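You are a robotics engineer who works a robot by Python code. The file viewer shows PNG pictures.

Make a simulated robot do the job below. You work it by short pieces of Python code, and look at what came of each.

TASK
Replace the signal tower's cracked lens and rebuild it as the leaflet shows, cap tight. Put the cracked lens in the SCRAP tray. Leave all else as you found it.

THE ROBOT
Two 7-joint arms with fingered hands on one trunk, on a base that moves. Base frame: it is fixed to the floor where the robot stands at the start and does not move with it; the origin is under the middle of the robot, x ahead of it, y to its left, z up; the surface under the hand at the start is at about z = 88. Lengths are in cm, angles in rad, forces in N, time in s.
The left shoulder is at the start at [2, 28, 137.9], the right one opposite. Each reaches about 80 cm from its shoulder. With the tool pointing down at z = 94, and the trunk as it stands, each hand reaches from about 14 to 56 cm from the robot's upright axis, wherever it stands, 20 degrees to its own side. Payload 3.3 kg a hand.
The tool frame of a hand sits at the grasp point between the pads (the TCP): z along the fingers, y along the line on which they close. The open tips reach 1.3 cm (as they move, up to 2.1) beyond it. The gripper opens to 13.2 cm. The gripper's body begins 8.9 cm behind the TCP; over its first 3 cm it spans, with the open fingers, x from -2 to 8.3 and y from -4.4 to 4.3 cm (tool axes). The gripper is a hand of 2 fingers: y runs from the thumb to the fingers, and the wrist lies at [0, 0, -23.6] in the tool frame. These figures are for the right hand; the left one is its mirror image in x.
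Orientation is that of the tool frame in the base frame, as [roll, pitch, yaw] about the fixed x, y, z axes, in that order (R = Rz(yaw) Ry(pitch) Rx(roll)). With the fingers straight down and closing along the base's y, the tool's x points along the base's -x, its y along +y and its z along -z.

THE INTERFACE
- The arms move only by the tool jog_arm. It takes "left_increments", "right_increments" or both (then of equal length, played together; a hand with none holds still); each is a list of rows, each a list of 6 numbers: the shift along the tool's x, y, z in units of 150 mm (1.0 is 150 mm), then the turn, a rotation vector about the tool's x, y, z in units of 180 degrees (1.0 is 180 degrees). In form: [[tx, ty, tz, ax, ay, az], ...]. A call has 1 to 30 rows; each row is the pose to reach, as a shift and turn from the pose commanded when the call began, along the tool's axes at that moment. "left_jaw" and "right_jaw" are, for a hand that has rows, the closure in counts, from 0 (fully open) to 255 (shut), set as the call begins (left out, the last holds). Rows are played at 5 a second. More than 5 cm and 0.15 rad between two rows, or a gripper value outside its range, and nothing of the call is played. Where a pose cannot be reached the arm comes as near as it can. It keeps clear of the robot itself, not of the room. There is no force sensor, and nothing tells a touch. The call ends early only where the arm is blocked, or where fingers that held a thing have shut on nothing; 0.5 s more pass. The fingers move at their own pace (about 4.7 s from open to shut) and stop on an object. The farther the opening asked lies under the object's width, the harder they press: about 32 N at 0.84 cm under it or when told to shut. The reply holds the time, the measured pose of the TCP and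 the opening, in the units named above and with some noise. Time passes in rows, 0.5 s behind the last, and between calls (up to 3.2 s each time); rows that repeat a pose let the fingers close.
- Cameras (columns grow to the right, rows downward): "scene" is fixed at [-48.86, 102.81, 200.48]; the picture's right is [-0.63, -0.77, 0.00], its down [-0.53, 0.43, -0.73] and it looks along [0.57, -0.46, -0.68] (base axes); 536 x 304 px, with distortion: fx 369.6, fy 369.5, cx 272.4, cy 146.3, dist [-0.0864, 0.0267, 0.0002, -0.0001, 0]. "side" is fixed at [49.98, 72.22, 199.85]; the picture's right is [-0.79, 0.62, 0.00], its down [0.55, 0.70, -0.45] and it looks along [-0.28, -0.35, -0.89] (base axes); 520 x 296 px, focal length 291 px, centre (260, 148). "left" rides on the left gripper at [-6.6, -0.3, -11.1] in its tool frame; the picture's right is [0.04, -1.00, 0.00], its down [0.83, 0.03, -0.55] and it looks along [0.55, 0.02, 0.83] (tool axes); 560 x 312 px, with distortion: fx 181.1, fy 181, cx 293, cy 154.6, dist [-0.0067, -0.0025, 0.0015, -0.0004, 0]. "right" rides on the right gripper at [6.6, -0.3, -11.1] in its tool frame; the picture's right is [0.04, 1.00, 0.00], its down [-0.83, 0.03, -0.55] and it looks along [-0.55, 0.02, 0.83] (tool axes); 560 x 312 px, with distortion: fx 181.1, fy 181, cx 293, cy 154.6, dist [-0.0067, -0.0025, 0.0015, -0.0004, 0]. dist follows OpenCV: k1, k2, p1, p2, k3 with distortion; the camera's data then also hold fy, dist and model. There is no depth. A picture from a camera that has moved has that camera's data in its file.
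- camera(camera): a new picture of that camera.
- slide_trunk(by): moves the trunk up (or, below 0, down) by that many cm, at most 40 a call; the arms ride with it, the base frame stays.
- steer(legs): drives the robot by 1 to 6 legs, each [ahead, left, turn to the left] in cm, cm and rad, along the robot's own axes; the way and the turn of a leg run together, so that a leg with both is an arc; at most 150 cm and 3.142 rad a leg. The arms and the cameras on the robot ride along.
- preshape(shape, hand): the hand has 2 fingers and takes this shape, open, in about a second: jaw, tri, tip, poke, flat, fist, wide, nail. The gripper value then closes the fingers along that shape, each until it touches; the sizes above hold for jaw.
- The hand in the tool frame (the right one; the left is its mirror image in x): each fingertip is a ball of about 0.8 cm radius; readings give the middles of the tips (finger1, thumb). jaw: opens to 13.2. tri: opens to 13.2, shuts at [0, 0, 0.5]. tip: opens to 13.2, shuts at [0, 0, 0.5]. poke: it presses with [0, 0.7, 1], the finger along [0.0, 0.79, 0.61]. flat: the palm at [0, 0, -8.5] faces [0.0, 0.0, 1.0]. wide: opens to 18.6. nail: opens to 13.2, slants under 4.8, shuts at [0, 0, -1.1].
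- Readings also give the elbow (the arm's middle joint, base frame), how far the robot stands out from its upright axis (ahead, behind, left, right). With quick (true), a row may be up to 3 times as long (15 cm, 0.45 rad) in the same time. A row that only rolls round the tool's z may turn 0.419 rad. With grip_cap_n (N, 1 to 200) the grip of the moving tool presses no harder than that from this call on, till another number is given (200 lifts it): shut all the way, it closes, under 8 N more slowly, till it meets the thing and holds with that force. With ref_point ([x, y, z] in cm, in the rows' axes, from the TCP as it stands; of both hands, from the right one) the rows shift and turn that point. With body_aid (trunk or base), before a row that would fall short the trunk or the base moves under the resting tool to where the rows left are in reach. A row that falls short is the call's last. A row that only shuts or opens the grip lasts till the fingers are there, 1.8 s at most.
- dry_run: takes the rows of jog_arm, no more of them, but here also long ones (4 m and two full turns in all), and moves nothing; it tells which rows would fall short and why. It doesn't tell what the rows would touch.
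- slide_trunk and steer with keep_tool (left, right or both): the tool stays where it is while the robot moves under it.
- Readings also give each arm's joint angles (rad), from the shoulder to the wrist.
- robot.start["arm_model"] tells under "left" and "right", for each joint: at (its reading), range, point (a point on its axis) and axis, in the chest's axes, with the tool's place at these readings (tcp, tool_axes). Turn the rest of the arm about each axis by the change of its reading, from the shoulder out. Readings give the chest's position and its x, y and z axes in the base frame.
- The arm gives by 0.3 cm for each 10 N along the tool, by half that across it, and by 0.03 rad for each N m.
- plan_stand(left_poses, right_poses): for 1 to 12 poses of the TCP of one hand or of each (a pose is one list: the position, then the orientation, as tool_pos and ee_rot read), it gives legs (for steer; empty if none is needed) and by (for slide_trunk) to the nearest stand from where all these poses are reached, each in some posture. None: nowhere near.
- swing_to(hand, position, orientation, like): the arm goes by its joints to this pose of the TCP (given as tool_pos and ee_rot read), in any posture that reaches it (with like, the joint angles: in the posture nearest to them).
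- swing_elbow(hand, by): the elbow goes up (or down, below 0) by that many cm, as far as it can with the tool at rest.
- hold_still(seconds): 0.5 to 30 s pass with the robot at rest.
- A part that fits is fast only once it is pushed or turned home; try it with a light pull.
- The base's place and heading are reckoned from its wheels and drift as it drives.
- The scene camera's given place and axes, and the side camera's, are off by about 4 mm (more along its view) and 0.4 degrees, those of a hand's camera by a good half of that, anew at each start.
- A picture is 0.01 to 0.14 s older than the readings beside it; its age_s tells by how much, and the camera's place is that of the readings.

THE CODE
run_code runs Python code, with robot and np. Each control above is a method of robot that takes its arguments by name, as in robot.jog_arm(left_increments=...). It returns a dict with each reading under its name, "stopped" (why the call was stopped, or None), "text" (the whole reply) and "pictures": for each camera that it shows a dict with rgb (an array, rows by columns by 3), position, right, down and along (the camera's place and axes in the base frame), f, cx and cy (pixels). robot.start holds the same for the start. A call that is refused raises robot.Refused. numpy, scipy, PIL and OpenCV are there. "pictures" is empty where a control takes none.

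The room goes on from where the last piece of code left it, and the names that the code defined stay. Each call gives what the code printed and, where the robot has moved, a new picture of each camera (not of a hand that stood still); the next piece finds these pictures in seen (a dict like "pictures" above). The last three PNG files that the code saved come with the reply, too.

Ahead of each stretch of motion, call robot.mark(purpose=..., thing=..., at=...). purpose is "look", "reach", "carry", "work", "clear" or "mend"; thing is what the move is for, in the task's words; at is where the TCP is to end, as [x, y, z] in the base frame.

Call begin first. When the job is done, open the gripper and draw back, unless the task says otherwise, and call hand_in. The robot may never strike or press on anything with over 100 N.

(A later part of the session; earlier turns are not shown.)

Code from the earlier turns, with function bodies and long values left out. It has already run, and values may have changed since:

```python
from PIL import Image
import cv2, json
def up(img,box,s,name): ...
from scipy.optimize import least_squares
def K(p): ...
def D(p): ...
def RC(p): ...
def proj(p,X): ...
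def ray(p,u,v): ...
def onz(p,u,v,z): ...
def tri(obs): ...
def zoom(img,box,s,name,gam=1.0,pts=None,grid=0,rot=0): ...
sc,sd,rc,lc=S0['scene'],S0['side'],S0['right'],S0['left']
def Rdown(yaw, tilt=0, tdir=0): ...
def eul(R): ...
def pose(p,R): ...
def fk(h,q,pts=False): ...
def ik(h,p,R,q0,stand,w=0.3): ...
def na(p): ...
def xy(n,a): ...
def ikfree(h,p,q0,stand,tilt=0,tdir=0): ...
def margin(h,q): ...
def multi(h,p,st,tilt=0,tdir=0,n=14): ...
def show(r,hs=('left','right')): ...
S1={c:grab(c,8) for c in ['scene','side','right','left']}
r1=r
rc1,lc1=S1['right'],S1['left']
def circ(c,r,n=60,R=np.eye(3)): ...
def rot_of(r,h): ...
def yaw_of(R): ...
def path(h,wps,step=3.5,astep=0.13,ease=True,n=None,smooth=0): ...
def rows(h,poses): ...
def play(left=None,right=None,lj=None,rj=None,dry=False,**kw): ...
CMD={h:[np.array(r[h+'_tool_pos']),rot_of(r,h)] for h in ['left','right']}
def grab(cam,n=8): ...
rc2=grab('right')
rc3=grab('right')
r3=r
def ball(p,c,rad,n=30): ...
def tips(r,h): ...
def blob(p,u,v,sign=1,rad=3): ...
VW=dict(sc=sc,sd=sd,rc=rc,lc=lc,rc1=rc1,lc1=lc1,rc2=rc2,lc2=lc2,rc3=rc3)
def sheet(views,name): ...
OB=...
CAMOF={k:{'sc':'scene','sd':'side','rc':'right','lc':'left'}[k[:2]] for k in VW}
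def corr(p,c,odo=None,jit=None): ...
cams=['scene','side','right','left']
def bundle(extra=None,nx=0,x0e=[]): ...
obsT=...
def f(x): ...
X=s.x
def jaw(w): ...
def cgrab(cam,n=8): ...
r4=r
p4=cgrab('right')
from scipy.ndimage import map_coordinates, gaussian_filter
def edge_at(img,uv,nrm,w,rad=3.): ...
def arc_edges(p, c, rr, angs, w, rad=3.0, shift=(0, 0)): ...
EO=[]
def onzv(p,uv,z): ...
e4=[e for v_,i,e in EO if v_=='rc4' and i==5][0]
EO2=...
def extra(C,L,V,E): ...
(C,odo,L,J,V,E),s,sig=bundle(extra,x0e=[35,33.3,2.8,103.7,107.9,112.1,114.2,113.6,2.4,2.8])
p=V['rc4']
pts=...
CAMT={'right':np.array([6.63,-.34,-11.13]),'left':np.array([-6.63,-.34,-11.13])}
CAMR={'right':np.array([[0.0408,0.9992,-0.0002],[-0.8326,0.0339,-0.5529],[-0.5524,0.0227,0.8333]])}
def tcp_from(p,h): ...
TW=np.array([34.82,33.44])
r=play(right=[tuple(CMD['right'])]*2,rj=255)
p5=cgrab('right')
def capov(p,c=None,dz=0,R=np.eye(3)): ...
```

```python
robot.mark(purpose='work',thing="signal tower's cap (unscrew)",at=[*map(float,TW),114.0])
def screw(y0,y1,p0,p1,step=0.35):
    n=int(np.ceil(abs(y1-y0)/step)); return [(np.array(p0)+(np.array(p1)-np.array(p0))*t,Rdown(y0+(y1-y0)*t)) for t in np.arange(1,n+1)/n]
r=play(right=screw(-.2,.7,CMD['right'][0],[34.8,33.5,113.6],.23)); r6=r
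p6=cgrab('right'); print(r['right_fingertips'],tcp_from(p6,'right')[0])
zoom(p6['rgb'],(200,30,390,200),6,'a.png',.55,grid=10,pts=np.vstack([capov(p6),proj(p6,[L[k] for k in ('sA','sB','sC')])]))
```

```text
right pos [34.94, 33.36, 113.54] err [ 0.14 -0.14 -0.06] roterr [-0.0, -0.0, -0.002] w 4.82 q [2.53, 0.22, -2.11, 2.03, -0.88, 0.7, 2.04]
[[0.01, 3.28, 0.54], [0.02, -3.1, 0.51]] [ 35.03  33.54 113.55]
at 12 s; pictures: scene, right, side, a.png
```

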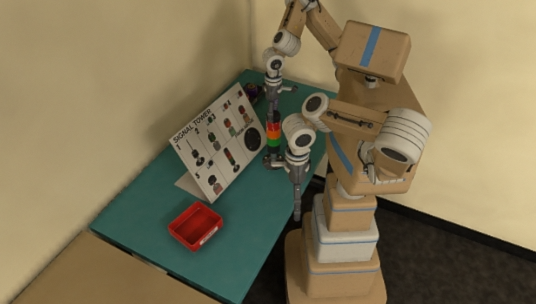

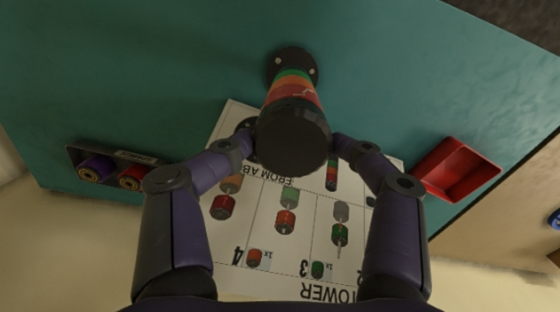

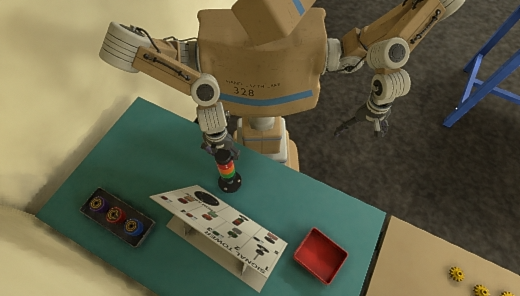

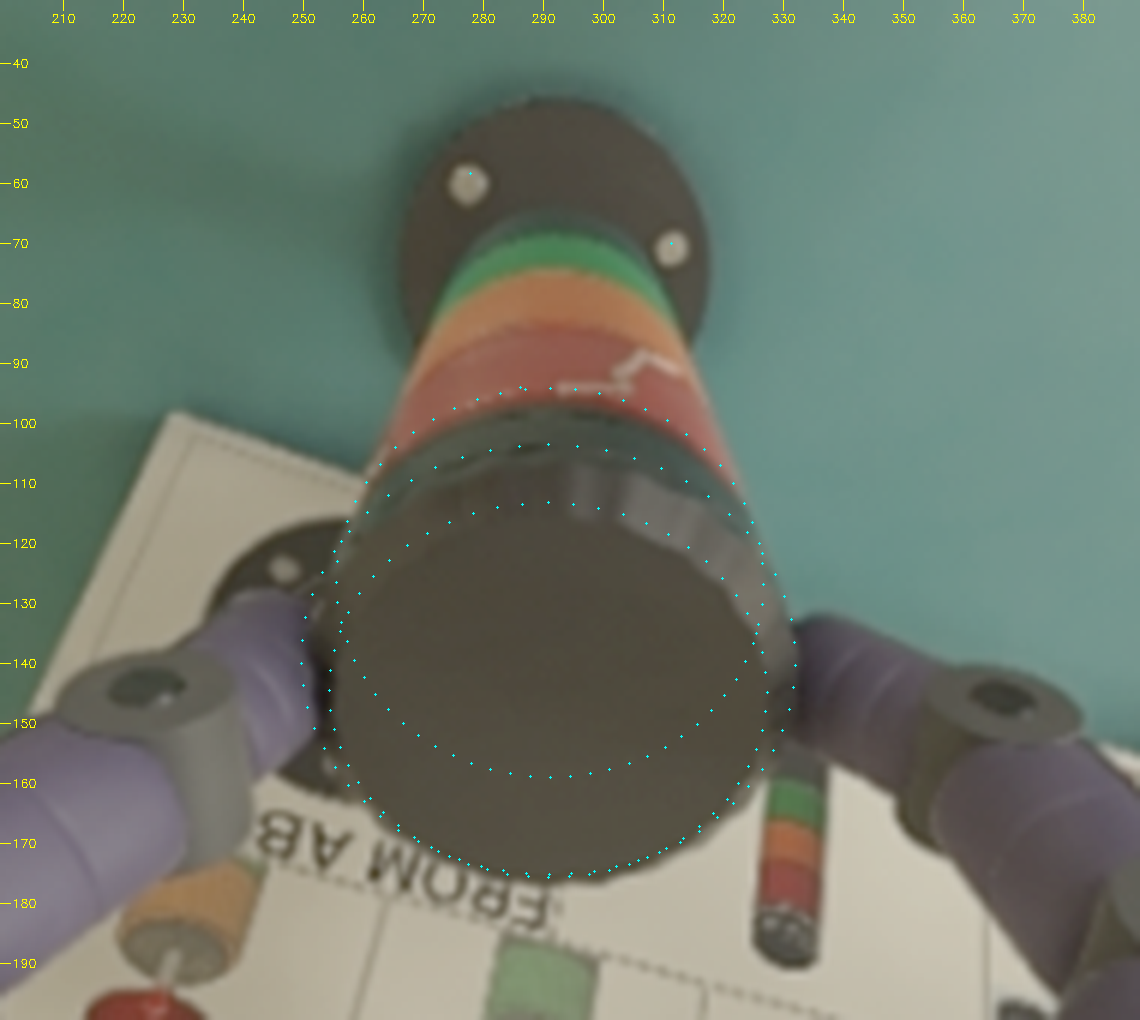

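```python
r=play(right=screw(.7,3.0,CMD['right'][0],[34.8,33.48,113.8],.39)); r7=r
p7=cgrab('right'); s7=cgrab('scene'); print(r['right_fingertips'],tcp_from(p7,'right')[0])
zoom(p7['rgb'],(200,30,390,200),6,'a.png',.55,grid=10,pts=np.vstack([capov(p7),proj(p7,[L[k] for k in ('sA','sB','sC')])]))
zoom(s7['rgb'],(245,80,305,175),10,'b.png',.6,grid=10)
```

```text
right pos [34.85, 33.62, 113.52] err [ 0.05  0.14 -0.28] roterr [-0.002, -0.001, 0.006] w 4.82 q [2.57, 0.19, -2.18, 2.03, -0.8, 0.71, -0.25]
[[0.01, 3.28, 0.54], [0.02, -3.1, 0.51]] [ 34.84  33.59 113.6 ]
at 14 s; pictures: scene, right, side, a.png, b.png
```

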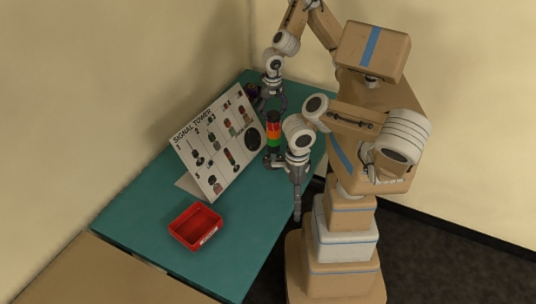

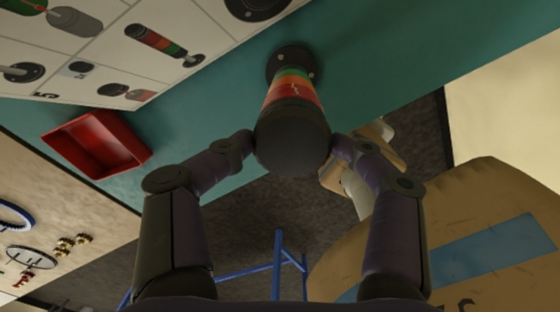

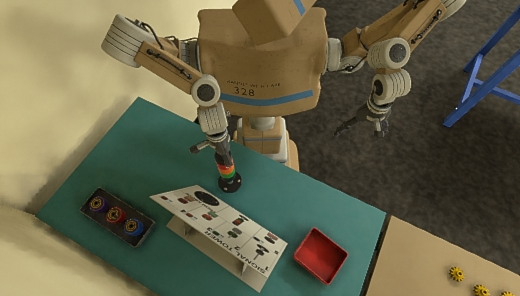

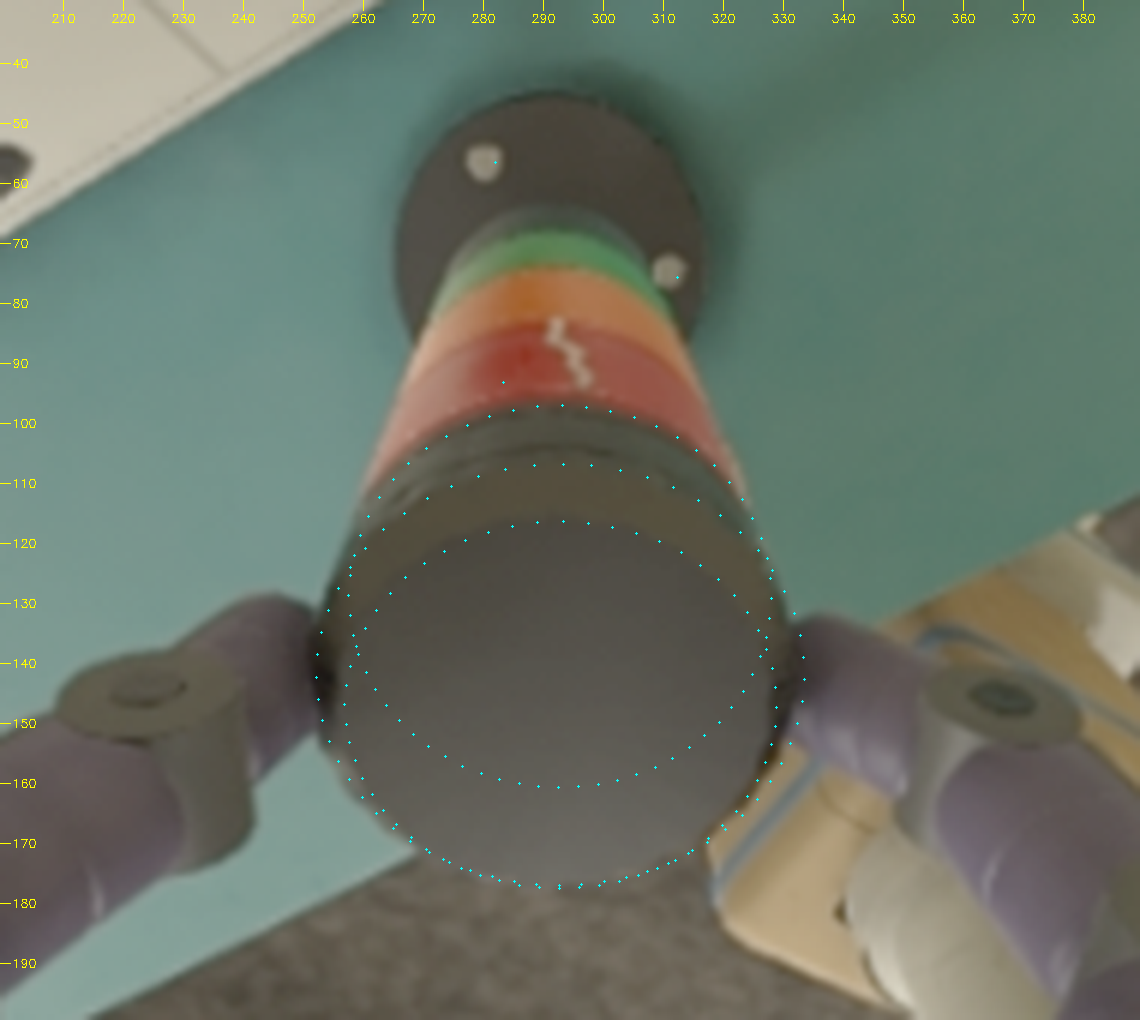

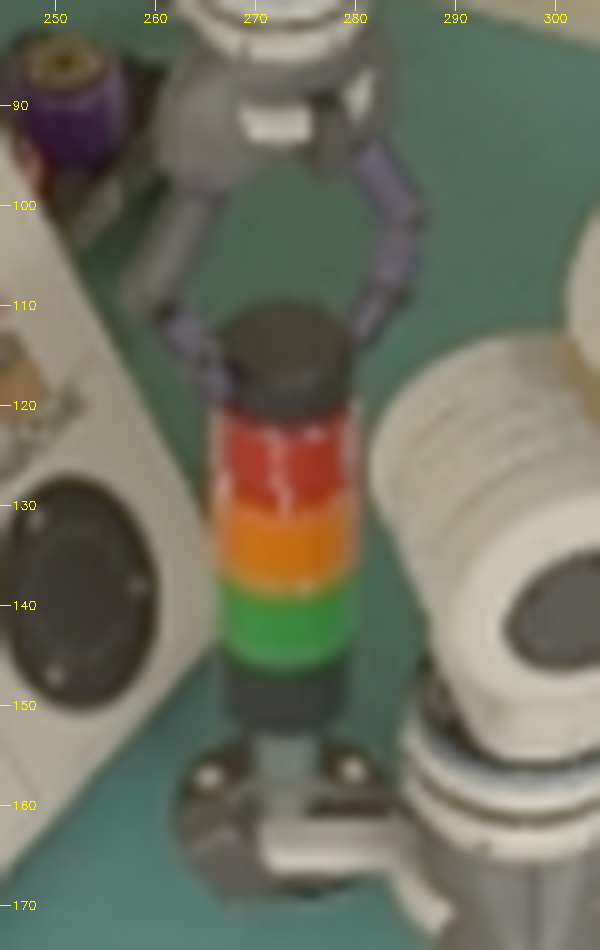

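```python
r=play(right=screw(3.0,5.65,CMD['right'][0],[34.8,33.46,113.9],.39)); r8=r
p8=cgrab('right'); s8=cgrab('scene'); print(r['right_fingertips'],tcp_from(p8,'right')[0]); print([l for l in r['text'].split('\n') if 'allow' in l])
zoom(p8['rgb'],(200,30,390,200),6,'a.png',.55,grid=10,pts=np.vstack([capov(p8),proj(p8,[L[k] for k in ('sA','sB','sC')])]))
zoom(s8['rgb'],(245,80,305,175),10,'b.png',.6,grid=10)
```

```text
right pos [34.83, 33.35, 113.62] err [ 0.03 -0.11 -0.28] roterr [0.0, 0.001, 0.003] w 4.83 q [2.59, 0.18, -2.2, 2.04, -0.76, 0.72, -2.88]
[[0.01, 3.28, 0.54], [0.02, -3.1, 0.51]] [ 34.98  33.5  113.58]
["right joints allow a turn about the tool's z of: [5.934, -0.175]"]
at 16 s; pictures: scene, right, side, a.png, b.png
```

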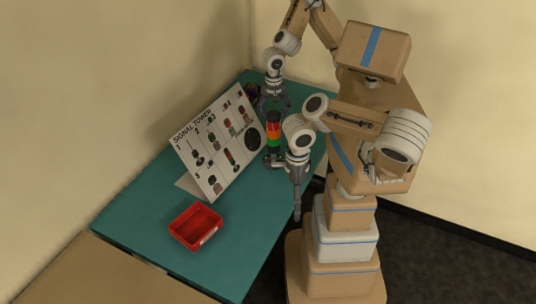

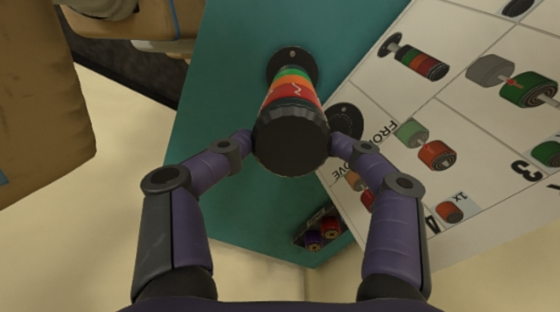

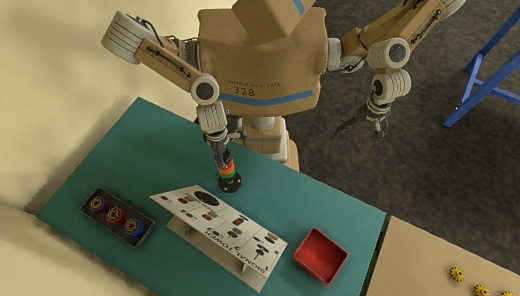

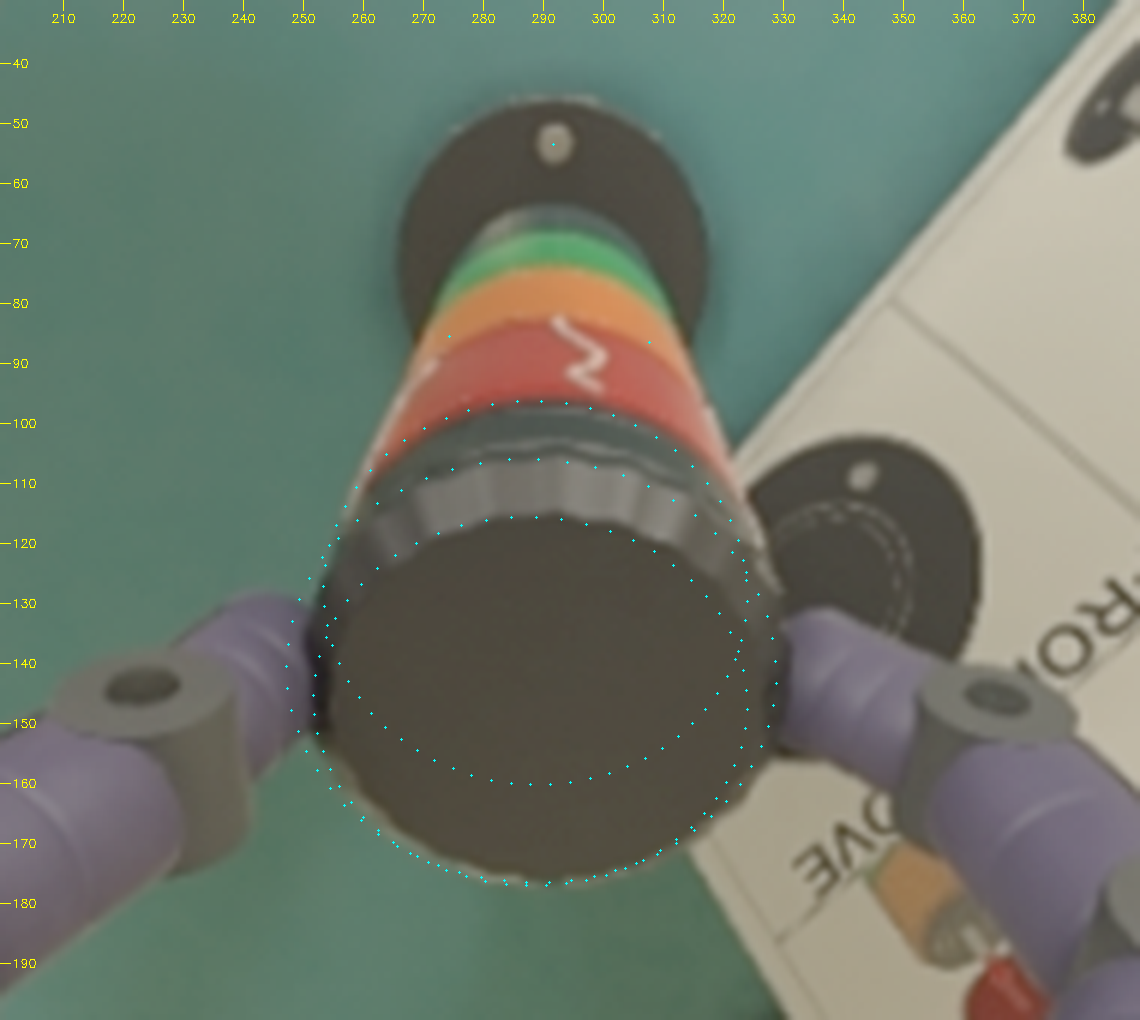

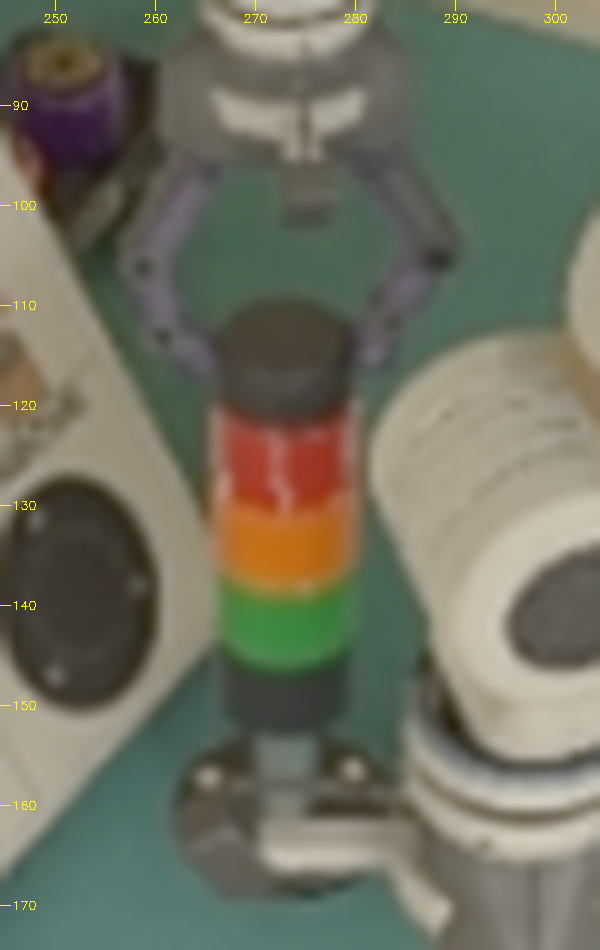

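```python
r=play(right=path('right',[([34.8,33.46,114.25],Rdown(5.65))],n=1)); r9=r
p9=cgrab('right'); print(r['right_fingertips'],tcp_from(p9,'right')[0])
zoom(p9['rgb'],(200,30,390,200),6,'a.png',.55,grid=10,pts=np.vstack([capov(p9),proj(p9,[L[k] for k in ('sA','sB','sC')])]))
```

```text
right pos [34.84, 33.27, 113.77] err [ 0.04 -0.19 -0.48] roterr [-0.002, 0.003, 0.007] w 4.82 q [2.6, 0.18, -2.2, 2.04, -0.76, 0.72, -2.89]
[[0.01, 3.28, 0.54], [0.02, -3.1, 0.51]] [ 34.99  33.51 113.65]
at 16 s; pictures: scene, side, a.png
```

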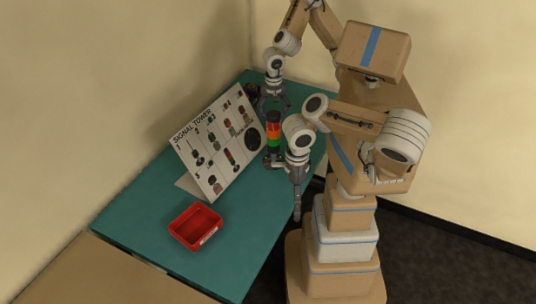

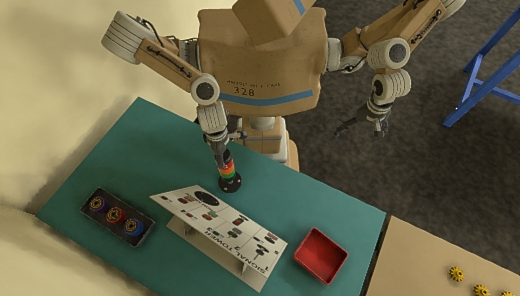

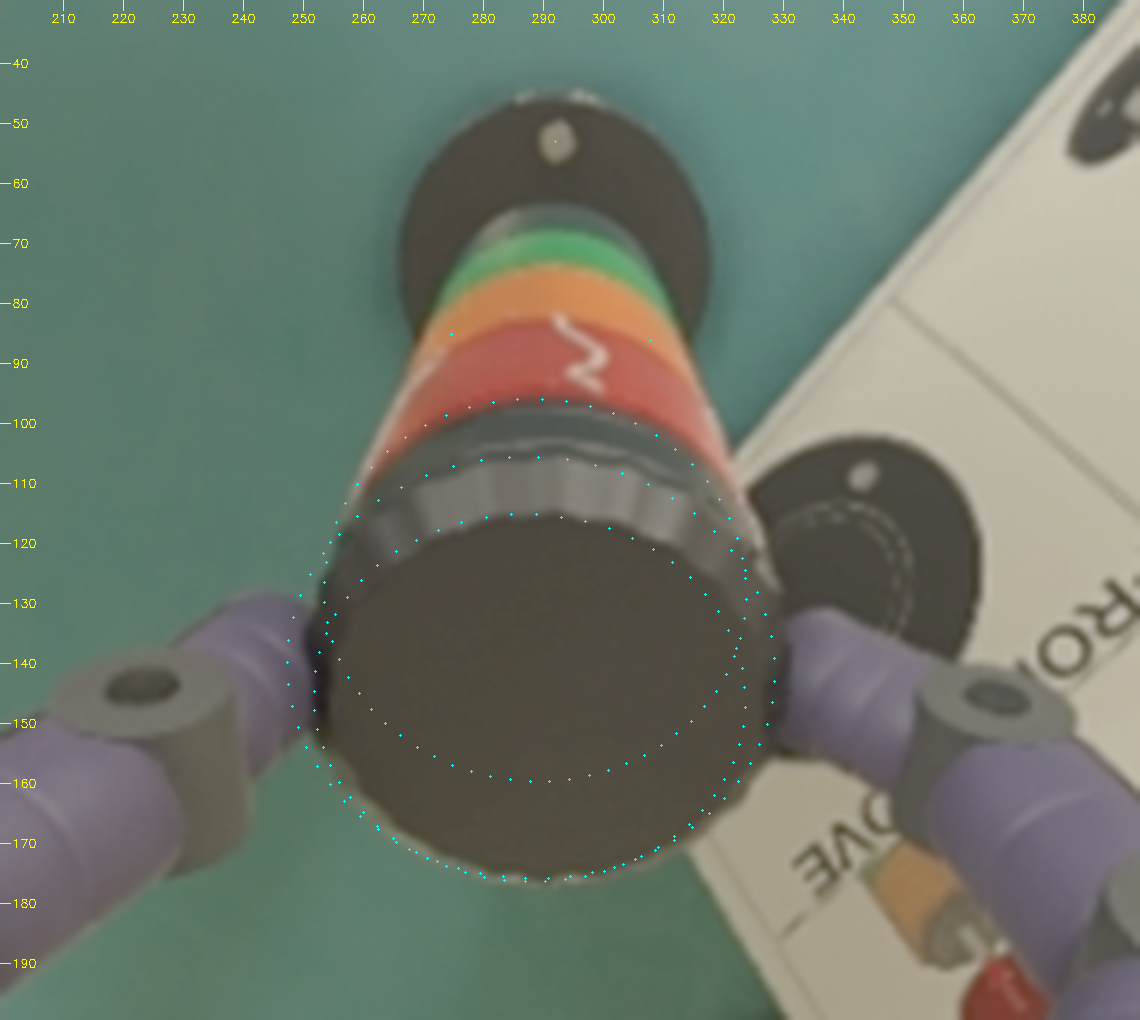

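```python
g=np.array([34.84,33.48,113.6])
r=play(right=[(g,Rdown(5.65))]*2+screw(5.65,-.2,g,g,.41),rj=jaw(7.2))
pa=cgrab('right'); print(r['right_fingertips'],tcp_from(pa,'right')[0]); ra=r
zoom(pa['rgb'],(200,30,390,200),6,'a.png',.55,grid=10,pts=np.vstack([capov(pa),proj(pa,[L[k] for k in ('sA','sB','sC')])]))
```

```text
right pos [34.99, 33.47, 113.4] err [ 0.15 -0.01 -0.2 ] roterr [-0.003, 0.004, 0.0] w 7.18 q [2.31, 0.29, -1.82, 2.0, -1.24, 0.62, 2.85]
[[0.04, 4.35, 0.53], [0.0, -4.46, 0.48]] [ 35.06  33.55 113.34]
at 20 s; pictures: scene, right, side, a.png
```

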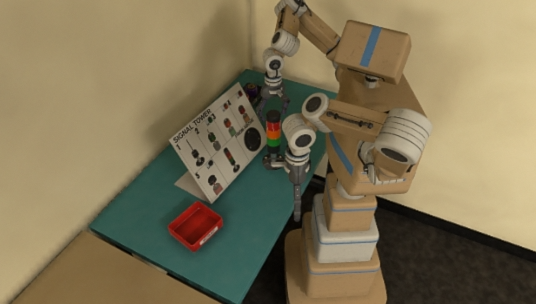

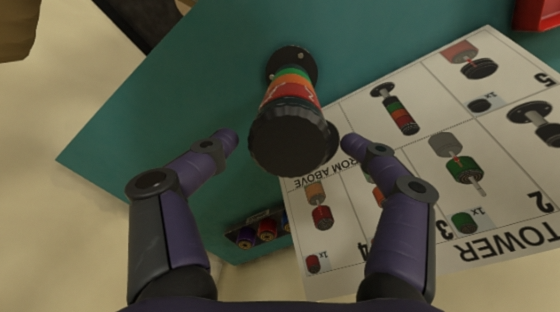

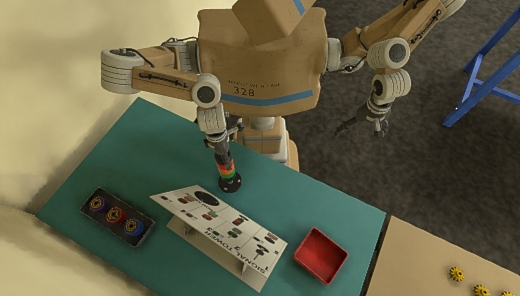

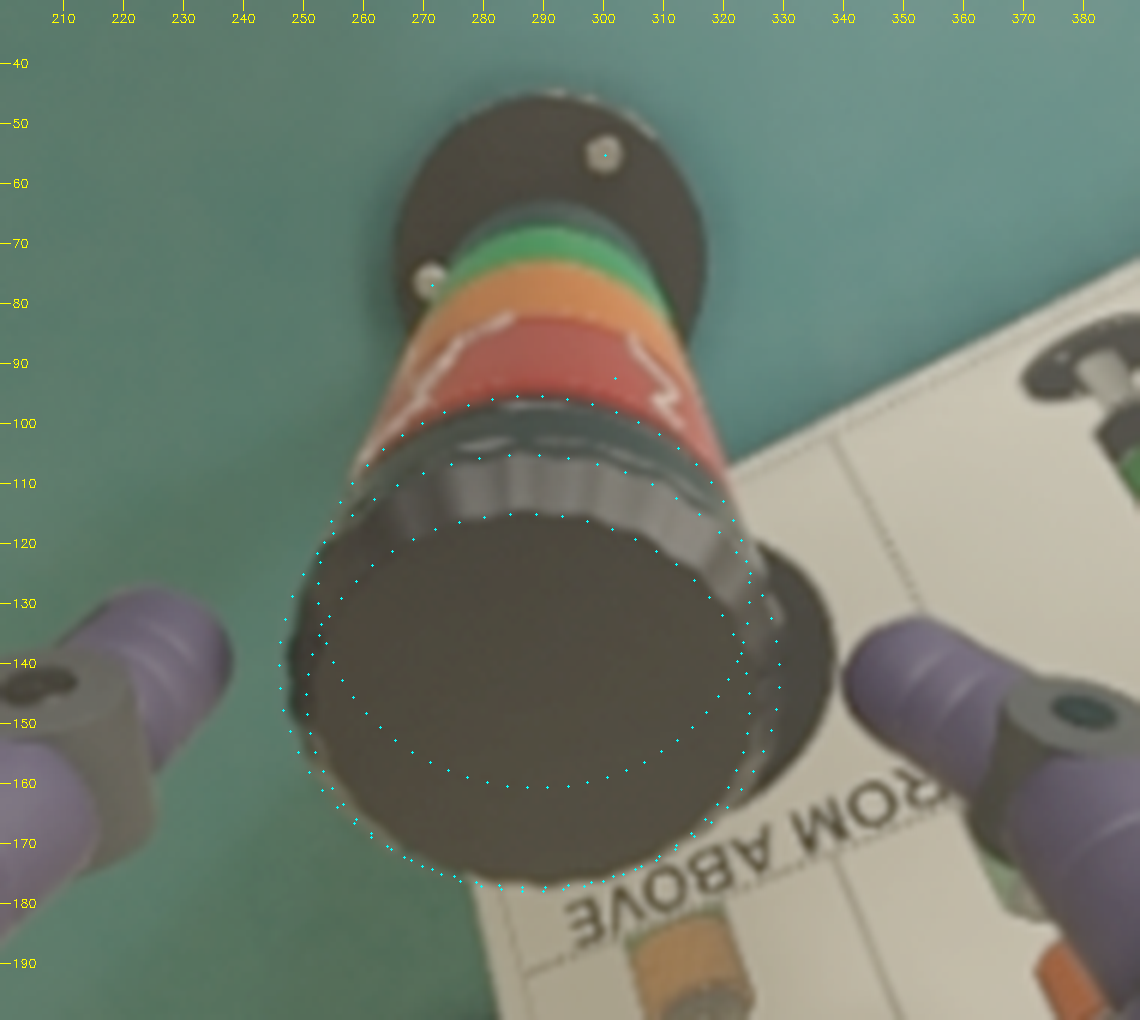

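```python
g=np.array([34.8,33.46,113.7])
r=play(right=[(g,Rdown(-.2))]*2,rj=255); pb=cgrab('right'); print(r['right_fingertips'],tcp_from(pb,'right')[0])
r=play(right=screw(-.2,1.95,g,g+[0,0,.6],.36)); rb=r
pc_=cgrab('right'); print(r['right_fingertips'],tcp_from(pc_,'right')[0])
zoom(pc_['rgb'],(200,30,390,200),6,'a.png',.55,grid=10,pts=np.vstack([capov(pc_),proj(pc_,[L[k] for k in ('sA','sB','sC')])]))
zoom(cgrab('scene')['rgb'],(245,80,305,175),10,'b.png',.6,grid=10)
```

```text
right pos [35.03, 33.52, 113.56] err [ 0.23  0.06 -0.14] roterr [-0.002, 0.003, 0.0] w 5.2 q [2.31, 0.29, -1.82, 2.0, -1.24, 0.63, 2.85]
[[0.04, 3.44, 0.53], [-0.01, -3.37, 0.49]] [ 35.05  33.51 113.62]
right pos [34.92, 33.64, 113.68] err [ 0.12  0.18 -0.62] roterr [-0.001, 0.0, 0.007] w 4.7 q [2.46, 0.25, -2.0, 2.02, -1.02, 0.68, 0.75]
[[0.02, 3.2, 0.52], [-0.01, -3.05, 0.37]] [ 34.9   33.51 113.73]
at 23 s; pictures: scene, right, side, a.png, b.png
```

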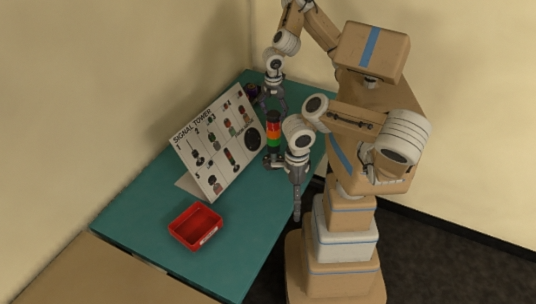

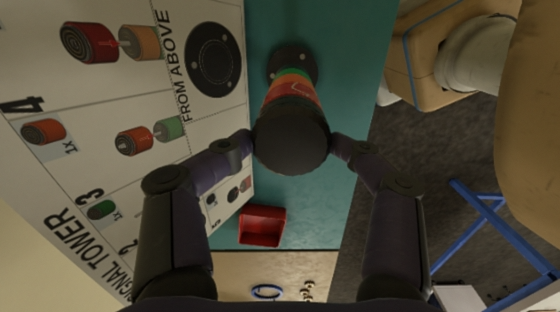

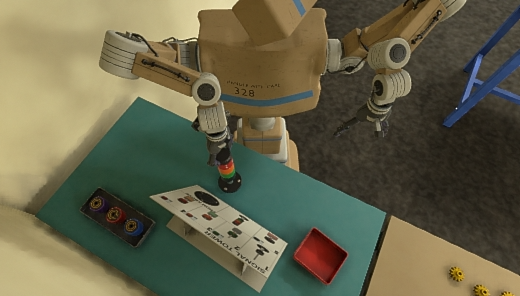

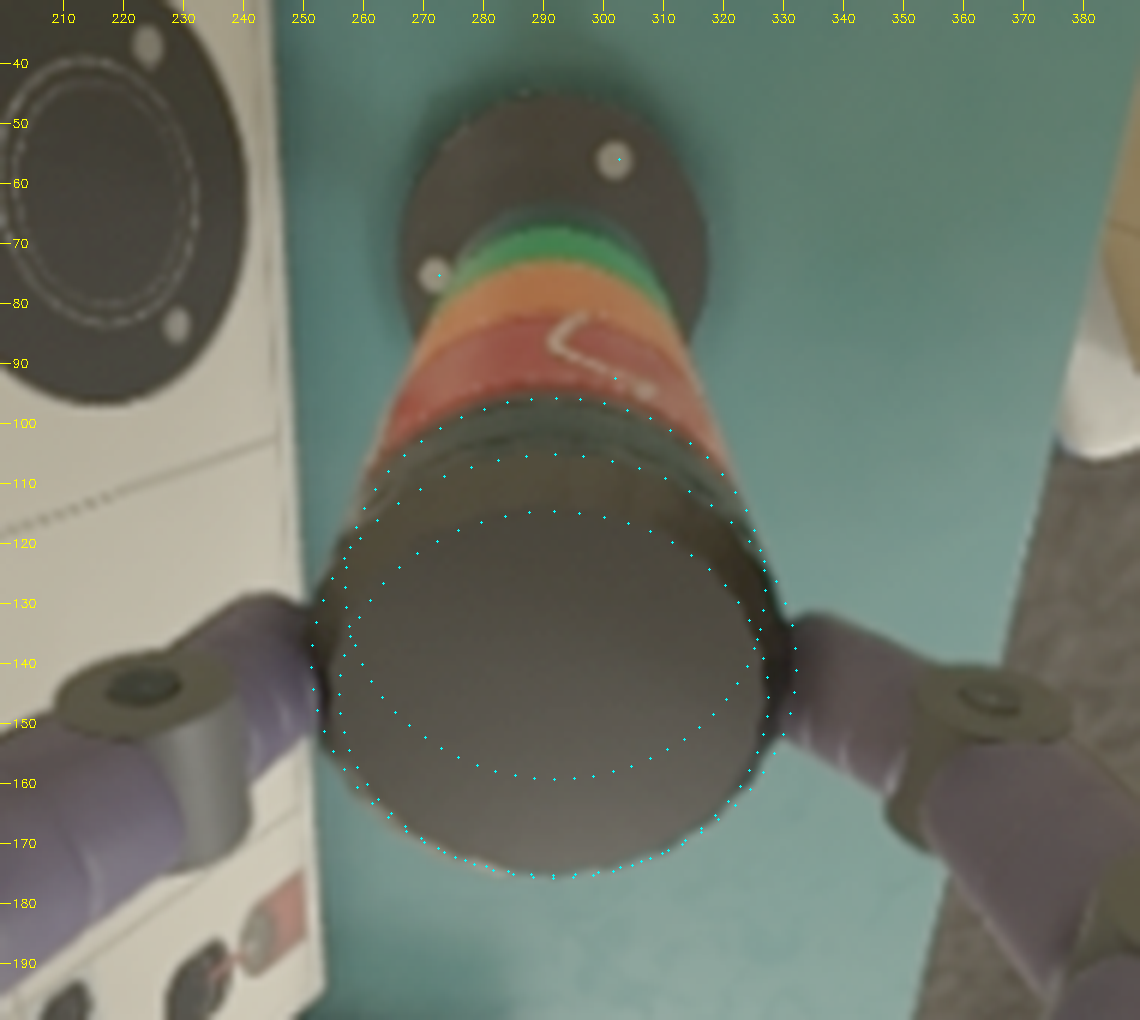

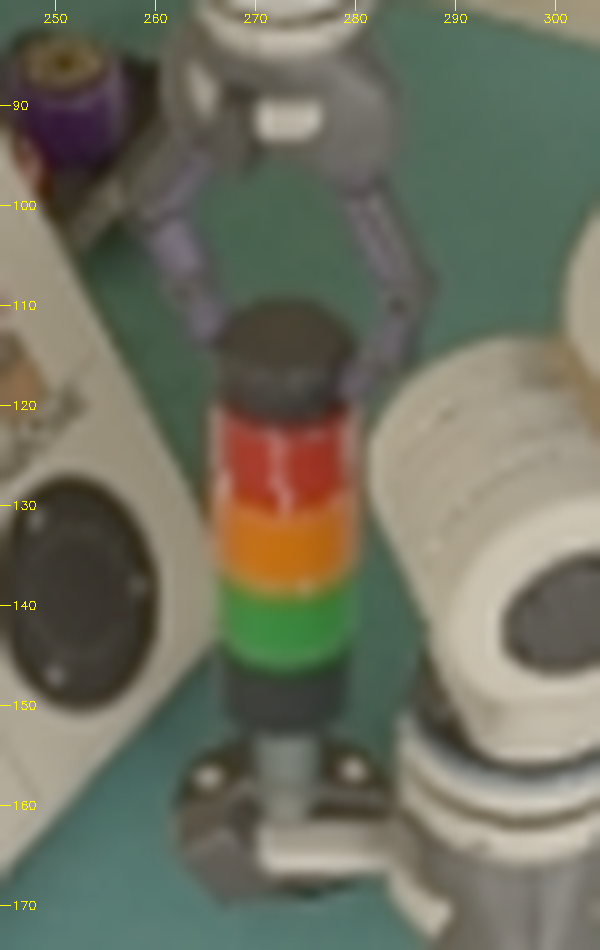

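```python
y=1.95
for y1 in (3.8,5.65):
    r=play(right=screw(y,y1,CMD['right'][0],[34.8,33.42,114.3],.38)); y=y1
    pd_=cgrab('right'); print(y,r['right_fingertips'],tcp_from(pd_,'right')[0])
    if tcp_from(pd_,'right')[0][2]>114.02: break
zoom(pd_['rgb'],(200,30,390,200),6,'a.png',.55,grid=10,pts=np.vstack([capov(pd_),proj(pd_,[L[k] for k in ('sA','sB','sC')])]))
zoom(cgrab('scene')['rgb'],(245,80,305,175),10,'b.png',.6,grid=10)
zoom(pc_['rgb'],(0,0,260,300),4,'c.png',.7,rot=-1)
```

```text
right pos [34.79, 33.49, 113.86] err [-0.01  0.07 -0.44] roterr [-0.006, 0.003, 0.012] w 4.69 q [2.58, 0.2, -2.17, 2.04, -0.8, 0.72, -1.05]
3.8 [[0.02, 3.2, 0.52], [0.04, -3.16, 0.38]] [ 34.78  33.24 113.75]
right pos [35.0, 33.47, 113.83] err [ 0.2   0.05 -0.47] roterr [-0.004, 0.002, 0.004] w 4.68 q [2.59, 0.19, -2.19, 2.04, -0.78, 0.72, -2.9]
5.65 [[0.02, 3.2, 0.52], [0.04, -3.16, 0.38]] [ 34.96  33.34 113.82]
at 26 s; pictures: scene, right, side, a.png, b.png, c.png
```

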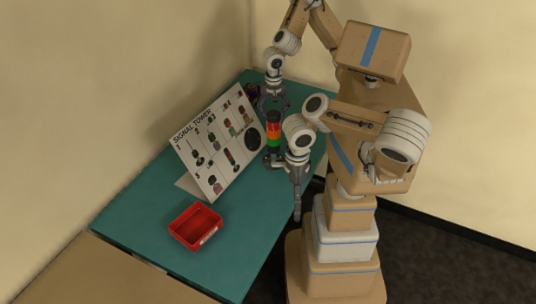

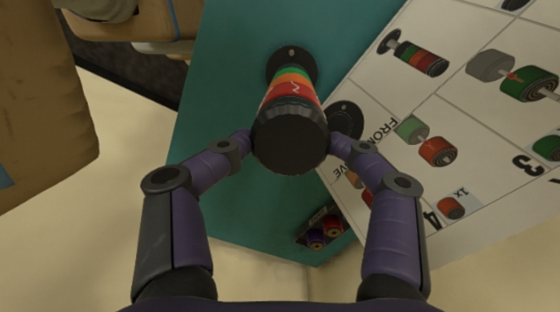

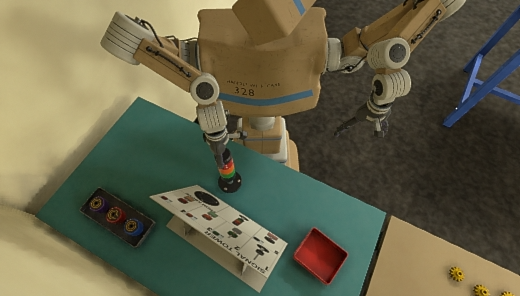

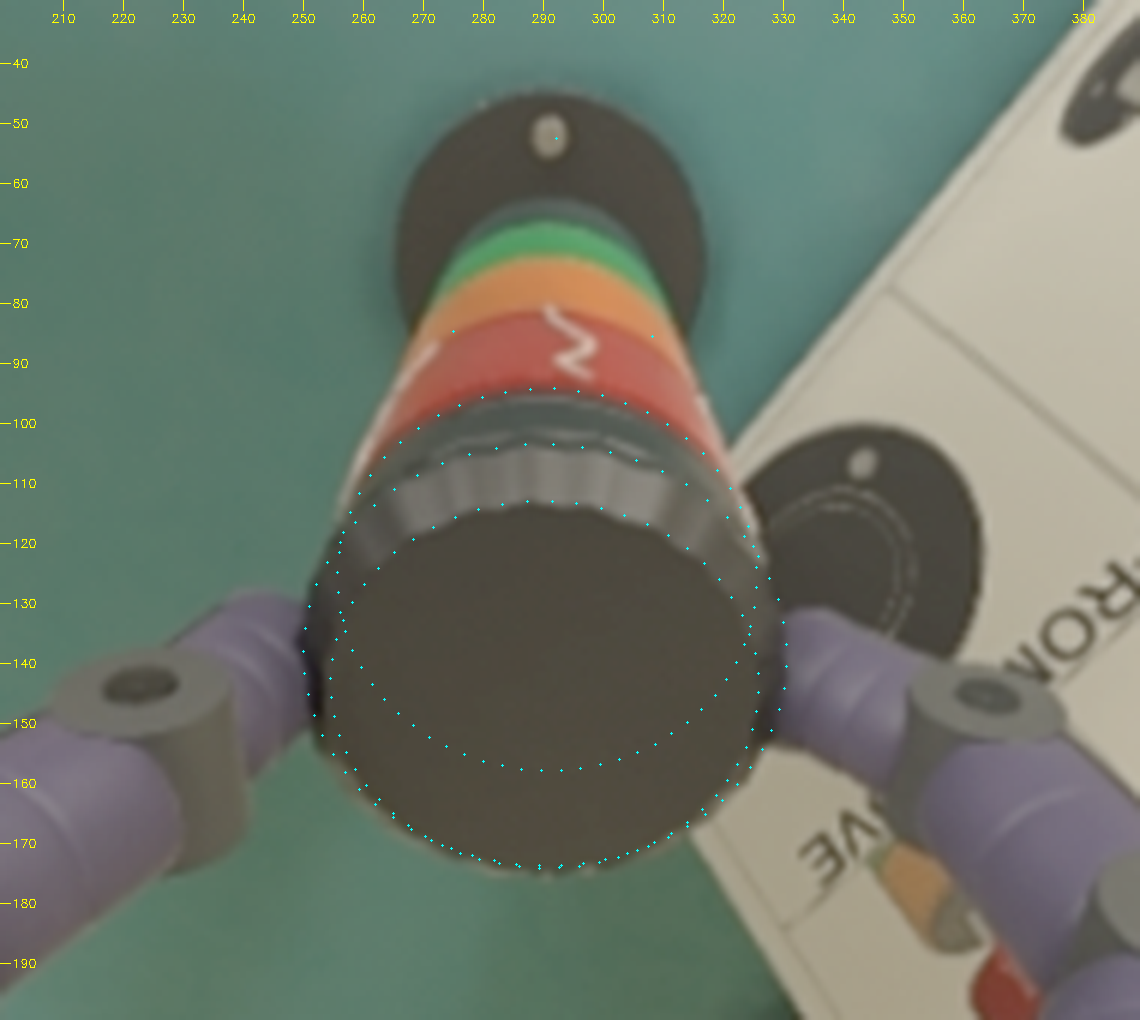

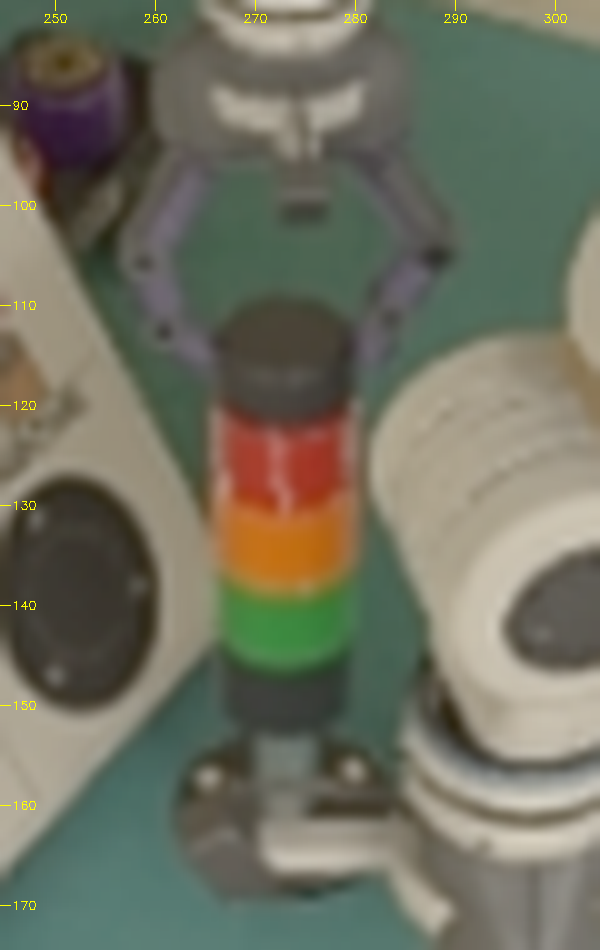

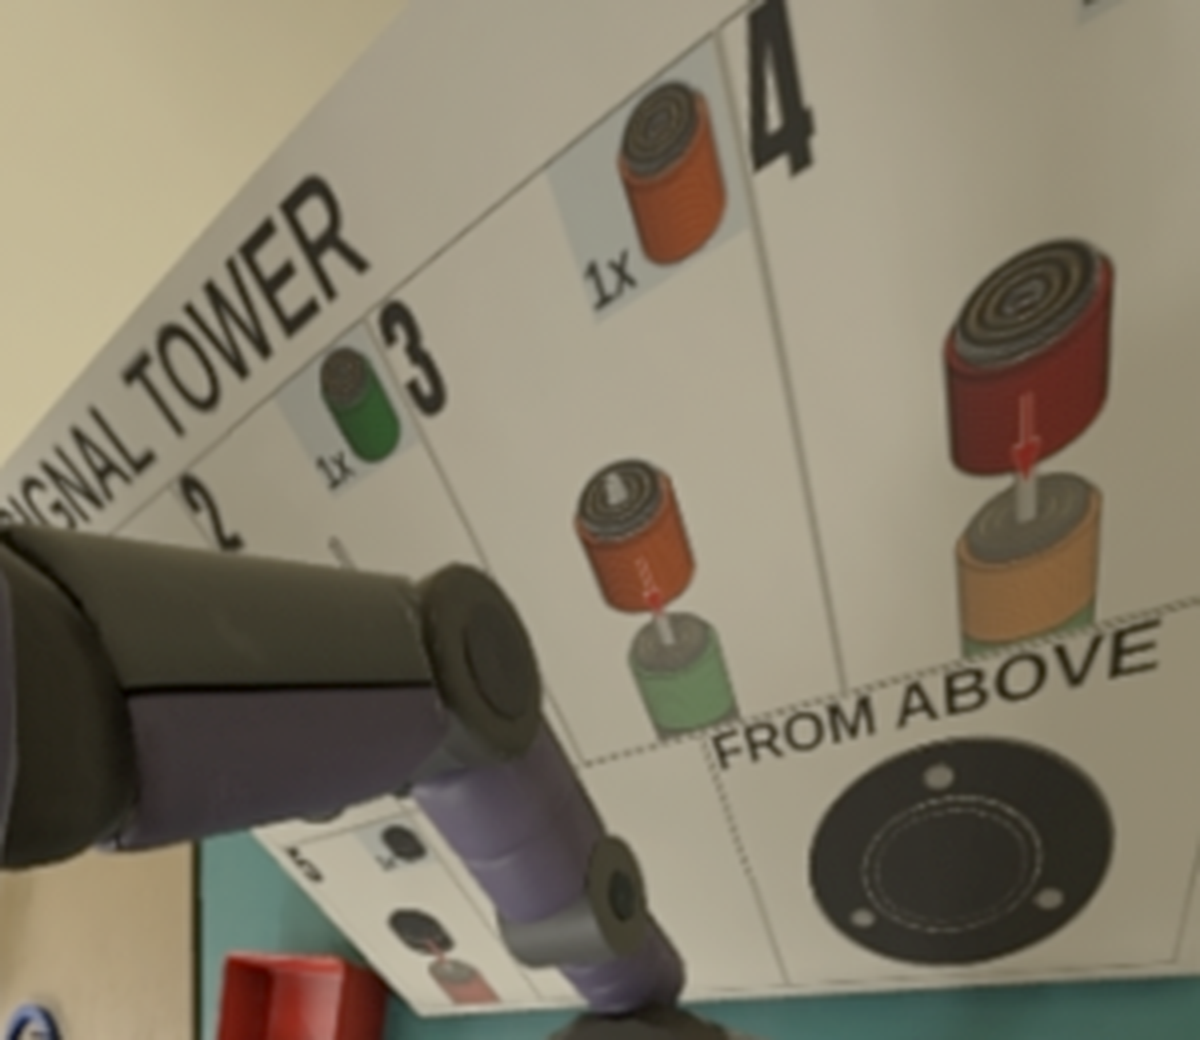

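```python
sN=cgrab('scene',12)
def prof(p,u0,u1,v0,v1): return p['img'][v0:v1,u0:u1].mean(1)
def vshift(a,b,box):
    x0,y0,x1,y1=box; yy,xx=np.mgrid[y0:y1,x0:x1]
    A_=gaussian_filter(a,(.6,.6,0)); B_=gaussian_filter(b,(.6,.6,0))
    def f(x): return np.concatenate([(map_coordinates(B_[...,c],[yy+x[1],xx+x[0]],order=3)*x[2]+x[3]-A_[y0:y1,x0:x1,c]).ravel() for c in range(3)])
    return least_squares(f,[0,0,1,0]).x[:2]
ref=S1['scene']['rgb'].astype(float); ref=sc['rgb'].astype(float)
for nm,p in [('0.51 turn',s7),('0.93',s8),('1.86',sN)]:
    print(nm,'cap top',vshift(ref,p['img'],(268,107,279,113)),'cap bottom',vshift(ref,p['img'],(268,119,279,125)),'green',vshift(ref,p['img'],(266,135,280,150)))
t=[np.array(Image.fromarray(((p['rgb'][104:134,260:286]/255.)**.6*255).astype(np.uint8)).resize((26*13,30*13),Image.BICUBIC)) for p in (sc,s7,s8,sN)]
Image.fromarray(np.hstack(t)).save('a.png')
t=[np.array(Image.fromarray(((p['rgb'][75:125,270:315]/255.)**.6*255).astype(np.uint8)).resize((45*8,50*8),Image.BICUBIC)) for p in (p5,p8,pb,pd_)]
Image.fromarray(np.hstack(t)).save('b.png')
```

```text
0.51 turn cap top [-0.57 -0.34] cap bottom [ 0.11 -0.03] green [-0.29  0.04]
0.93 cap top [-0.42 -0.44] cap bottom [0.34 0.06] green [-0.29  0.04]
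1.86 cap top [-0.51 -0.61] cap bottom [0.28 0.  ] green [-0.31  0.04]
at 26 s; pictures: a.png, b.png
```

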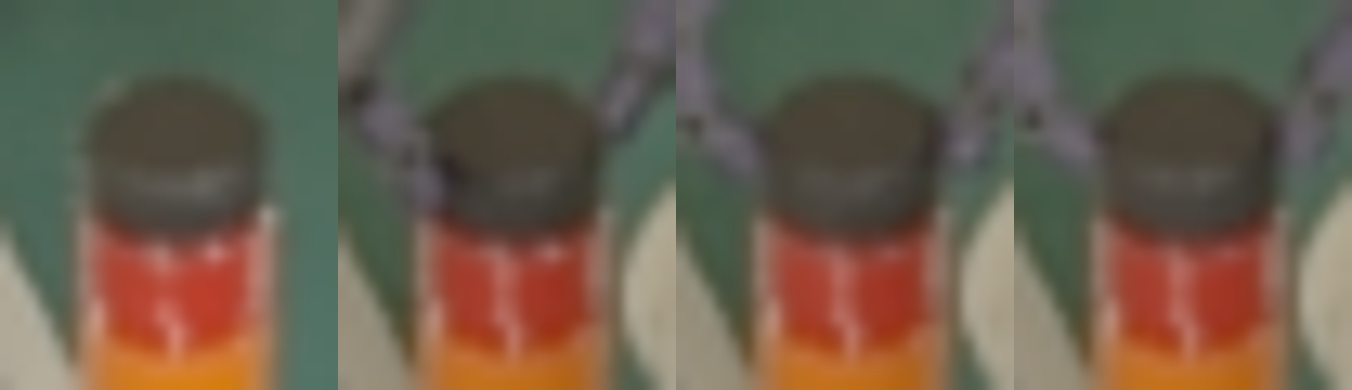

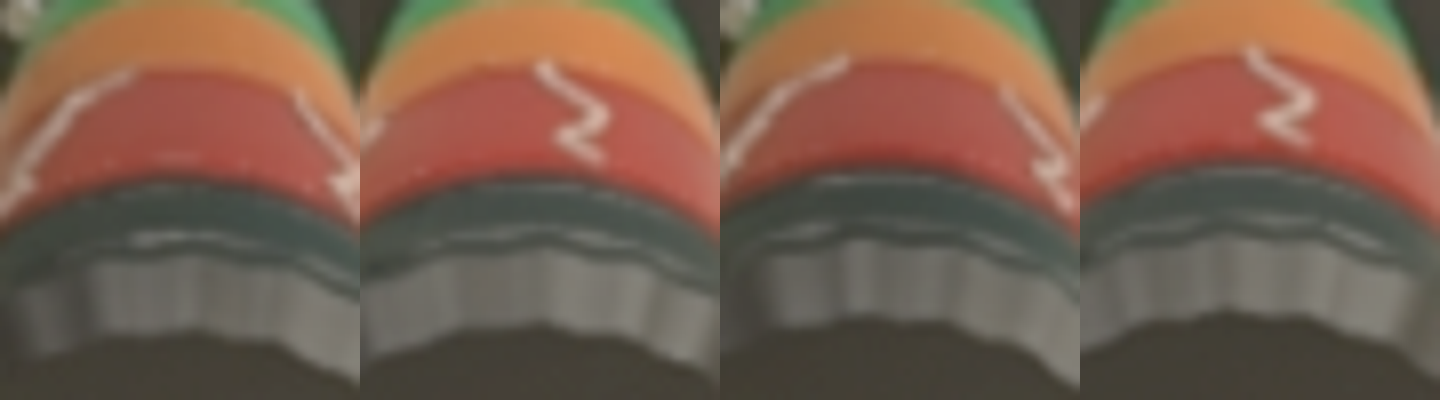

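```python
r=play(right=path('right',[([34.8,33.42,114.7],Rdown(5.65))],n=1))
pe=cgrab('right'); print(r['right_fingertips'],tcp_from(pe,'right')[0])
sM=cgrab('scene',12); print('cap top',vshift(ref,sM['img'],(268,107,279,113)),'green',vshift(ref,sM['img'],(266,135,280,150)))
zoom(pe['rgb'],(200,30,390,200),6,'a.png',.55,grid=10,pts=np.vstack([capov(pe),proj(pe,[L[k] for k in ('sA','sB','sC')])]))
```

```text
right pos [34.9, 33.32, 113.83] err [ 0.1  -0.1  -0.87] roterr [-0.006, 0.003, 0.004] w 4.68 q [2.59, 0.19, -2.19, 2.04, -0.78, 0.73, -2.9]
[[0.02, 3.2, 0.52], [-0.04, -3.21, 0.5]] [ 35.06  33.24 113.89]
cap top [-0.5  -0.61] green [-0.29  0.04]
at 26 s; pictures: scene, side, a.png
```

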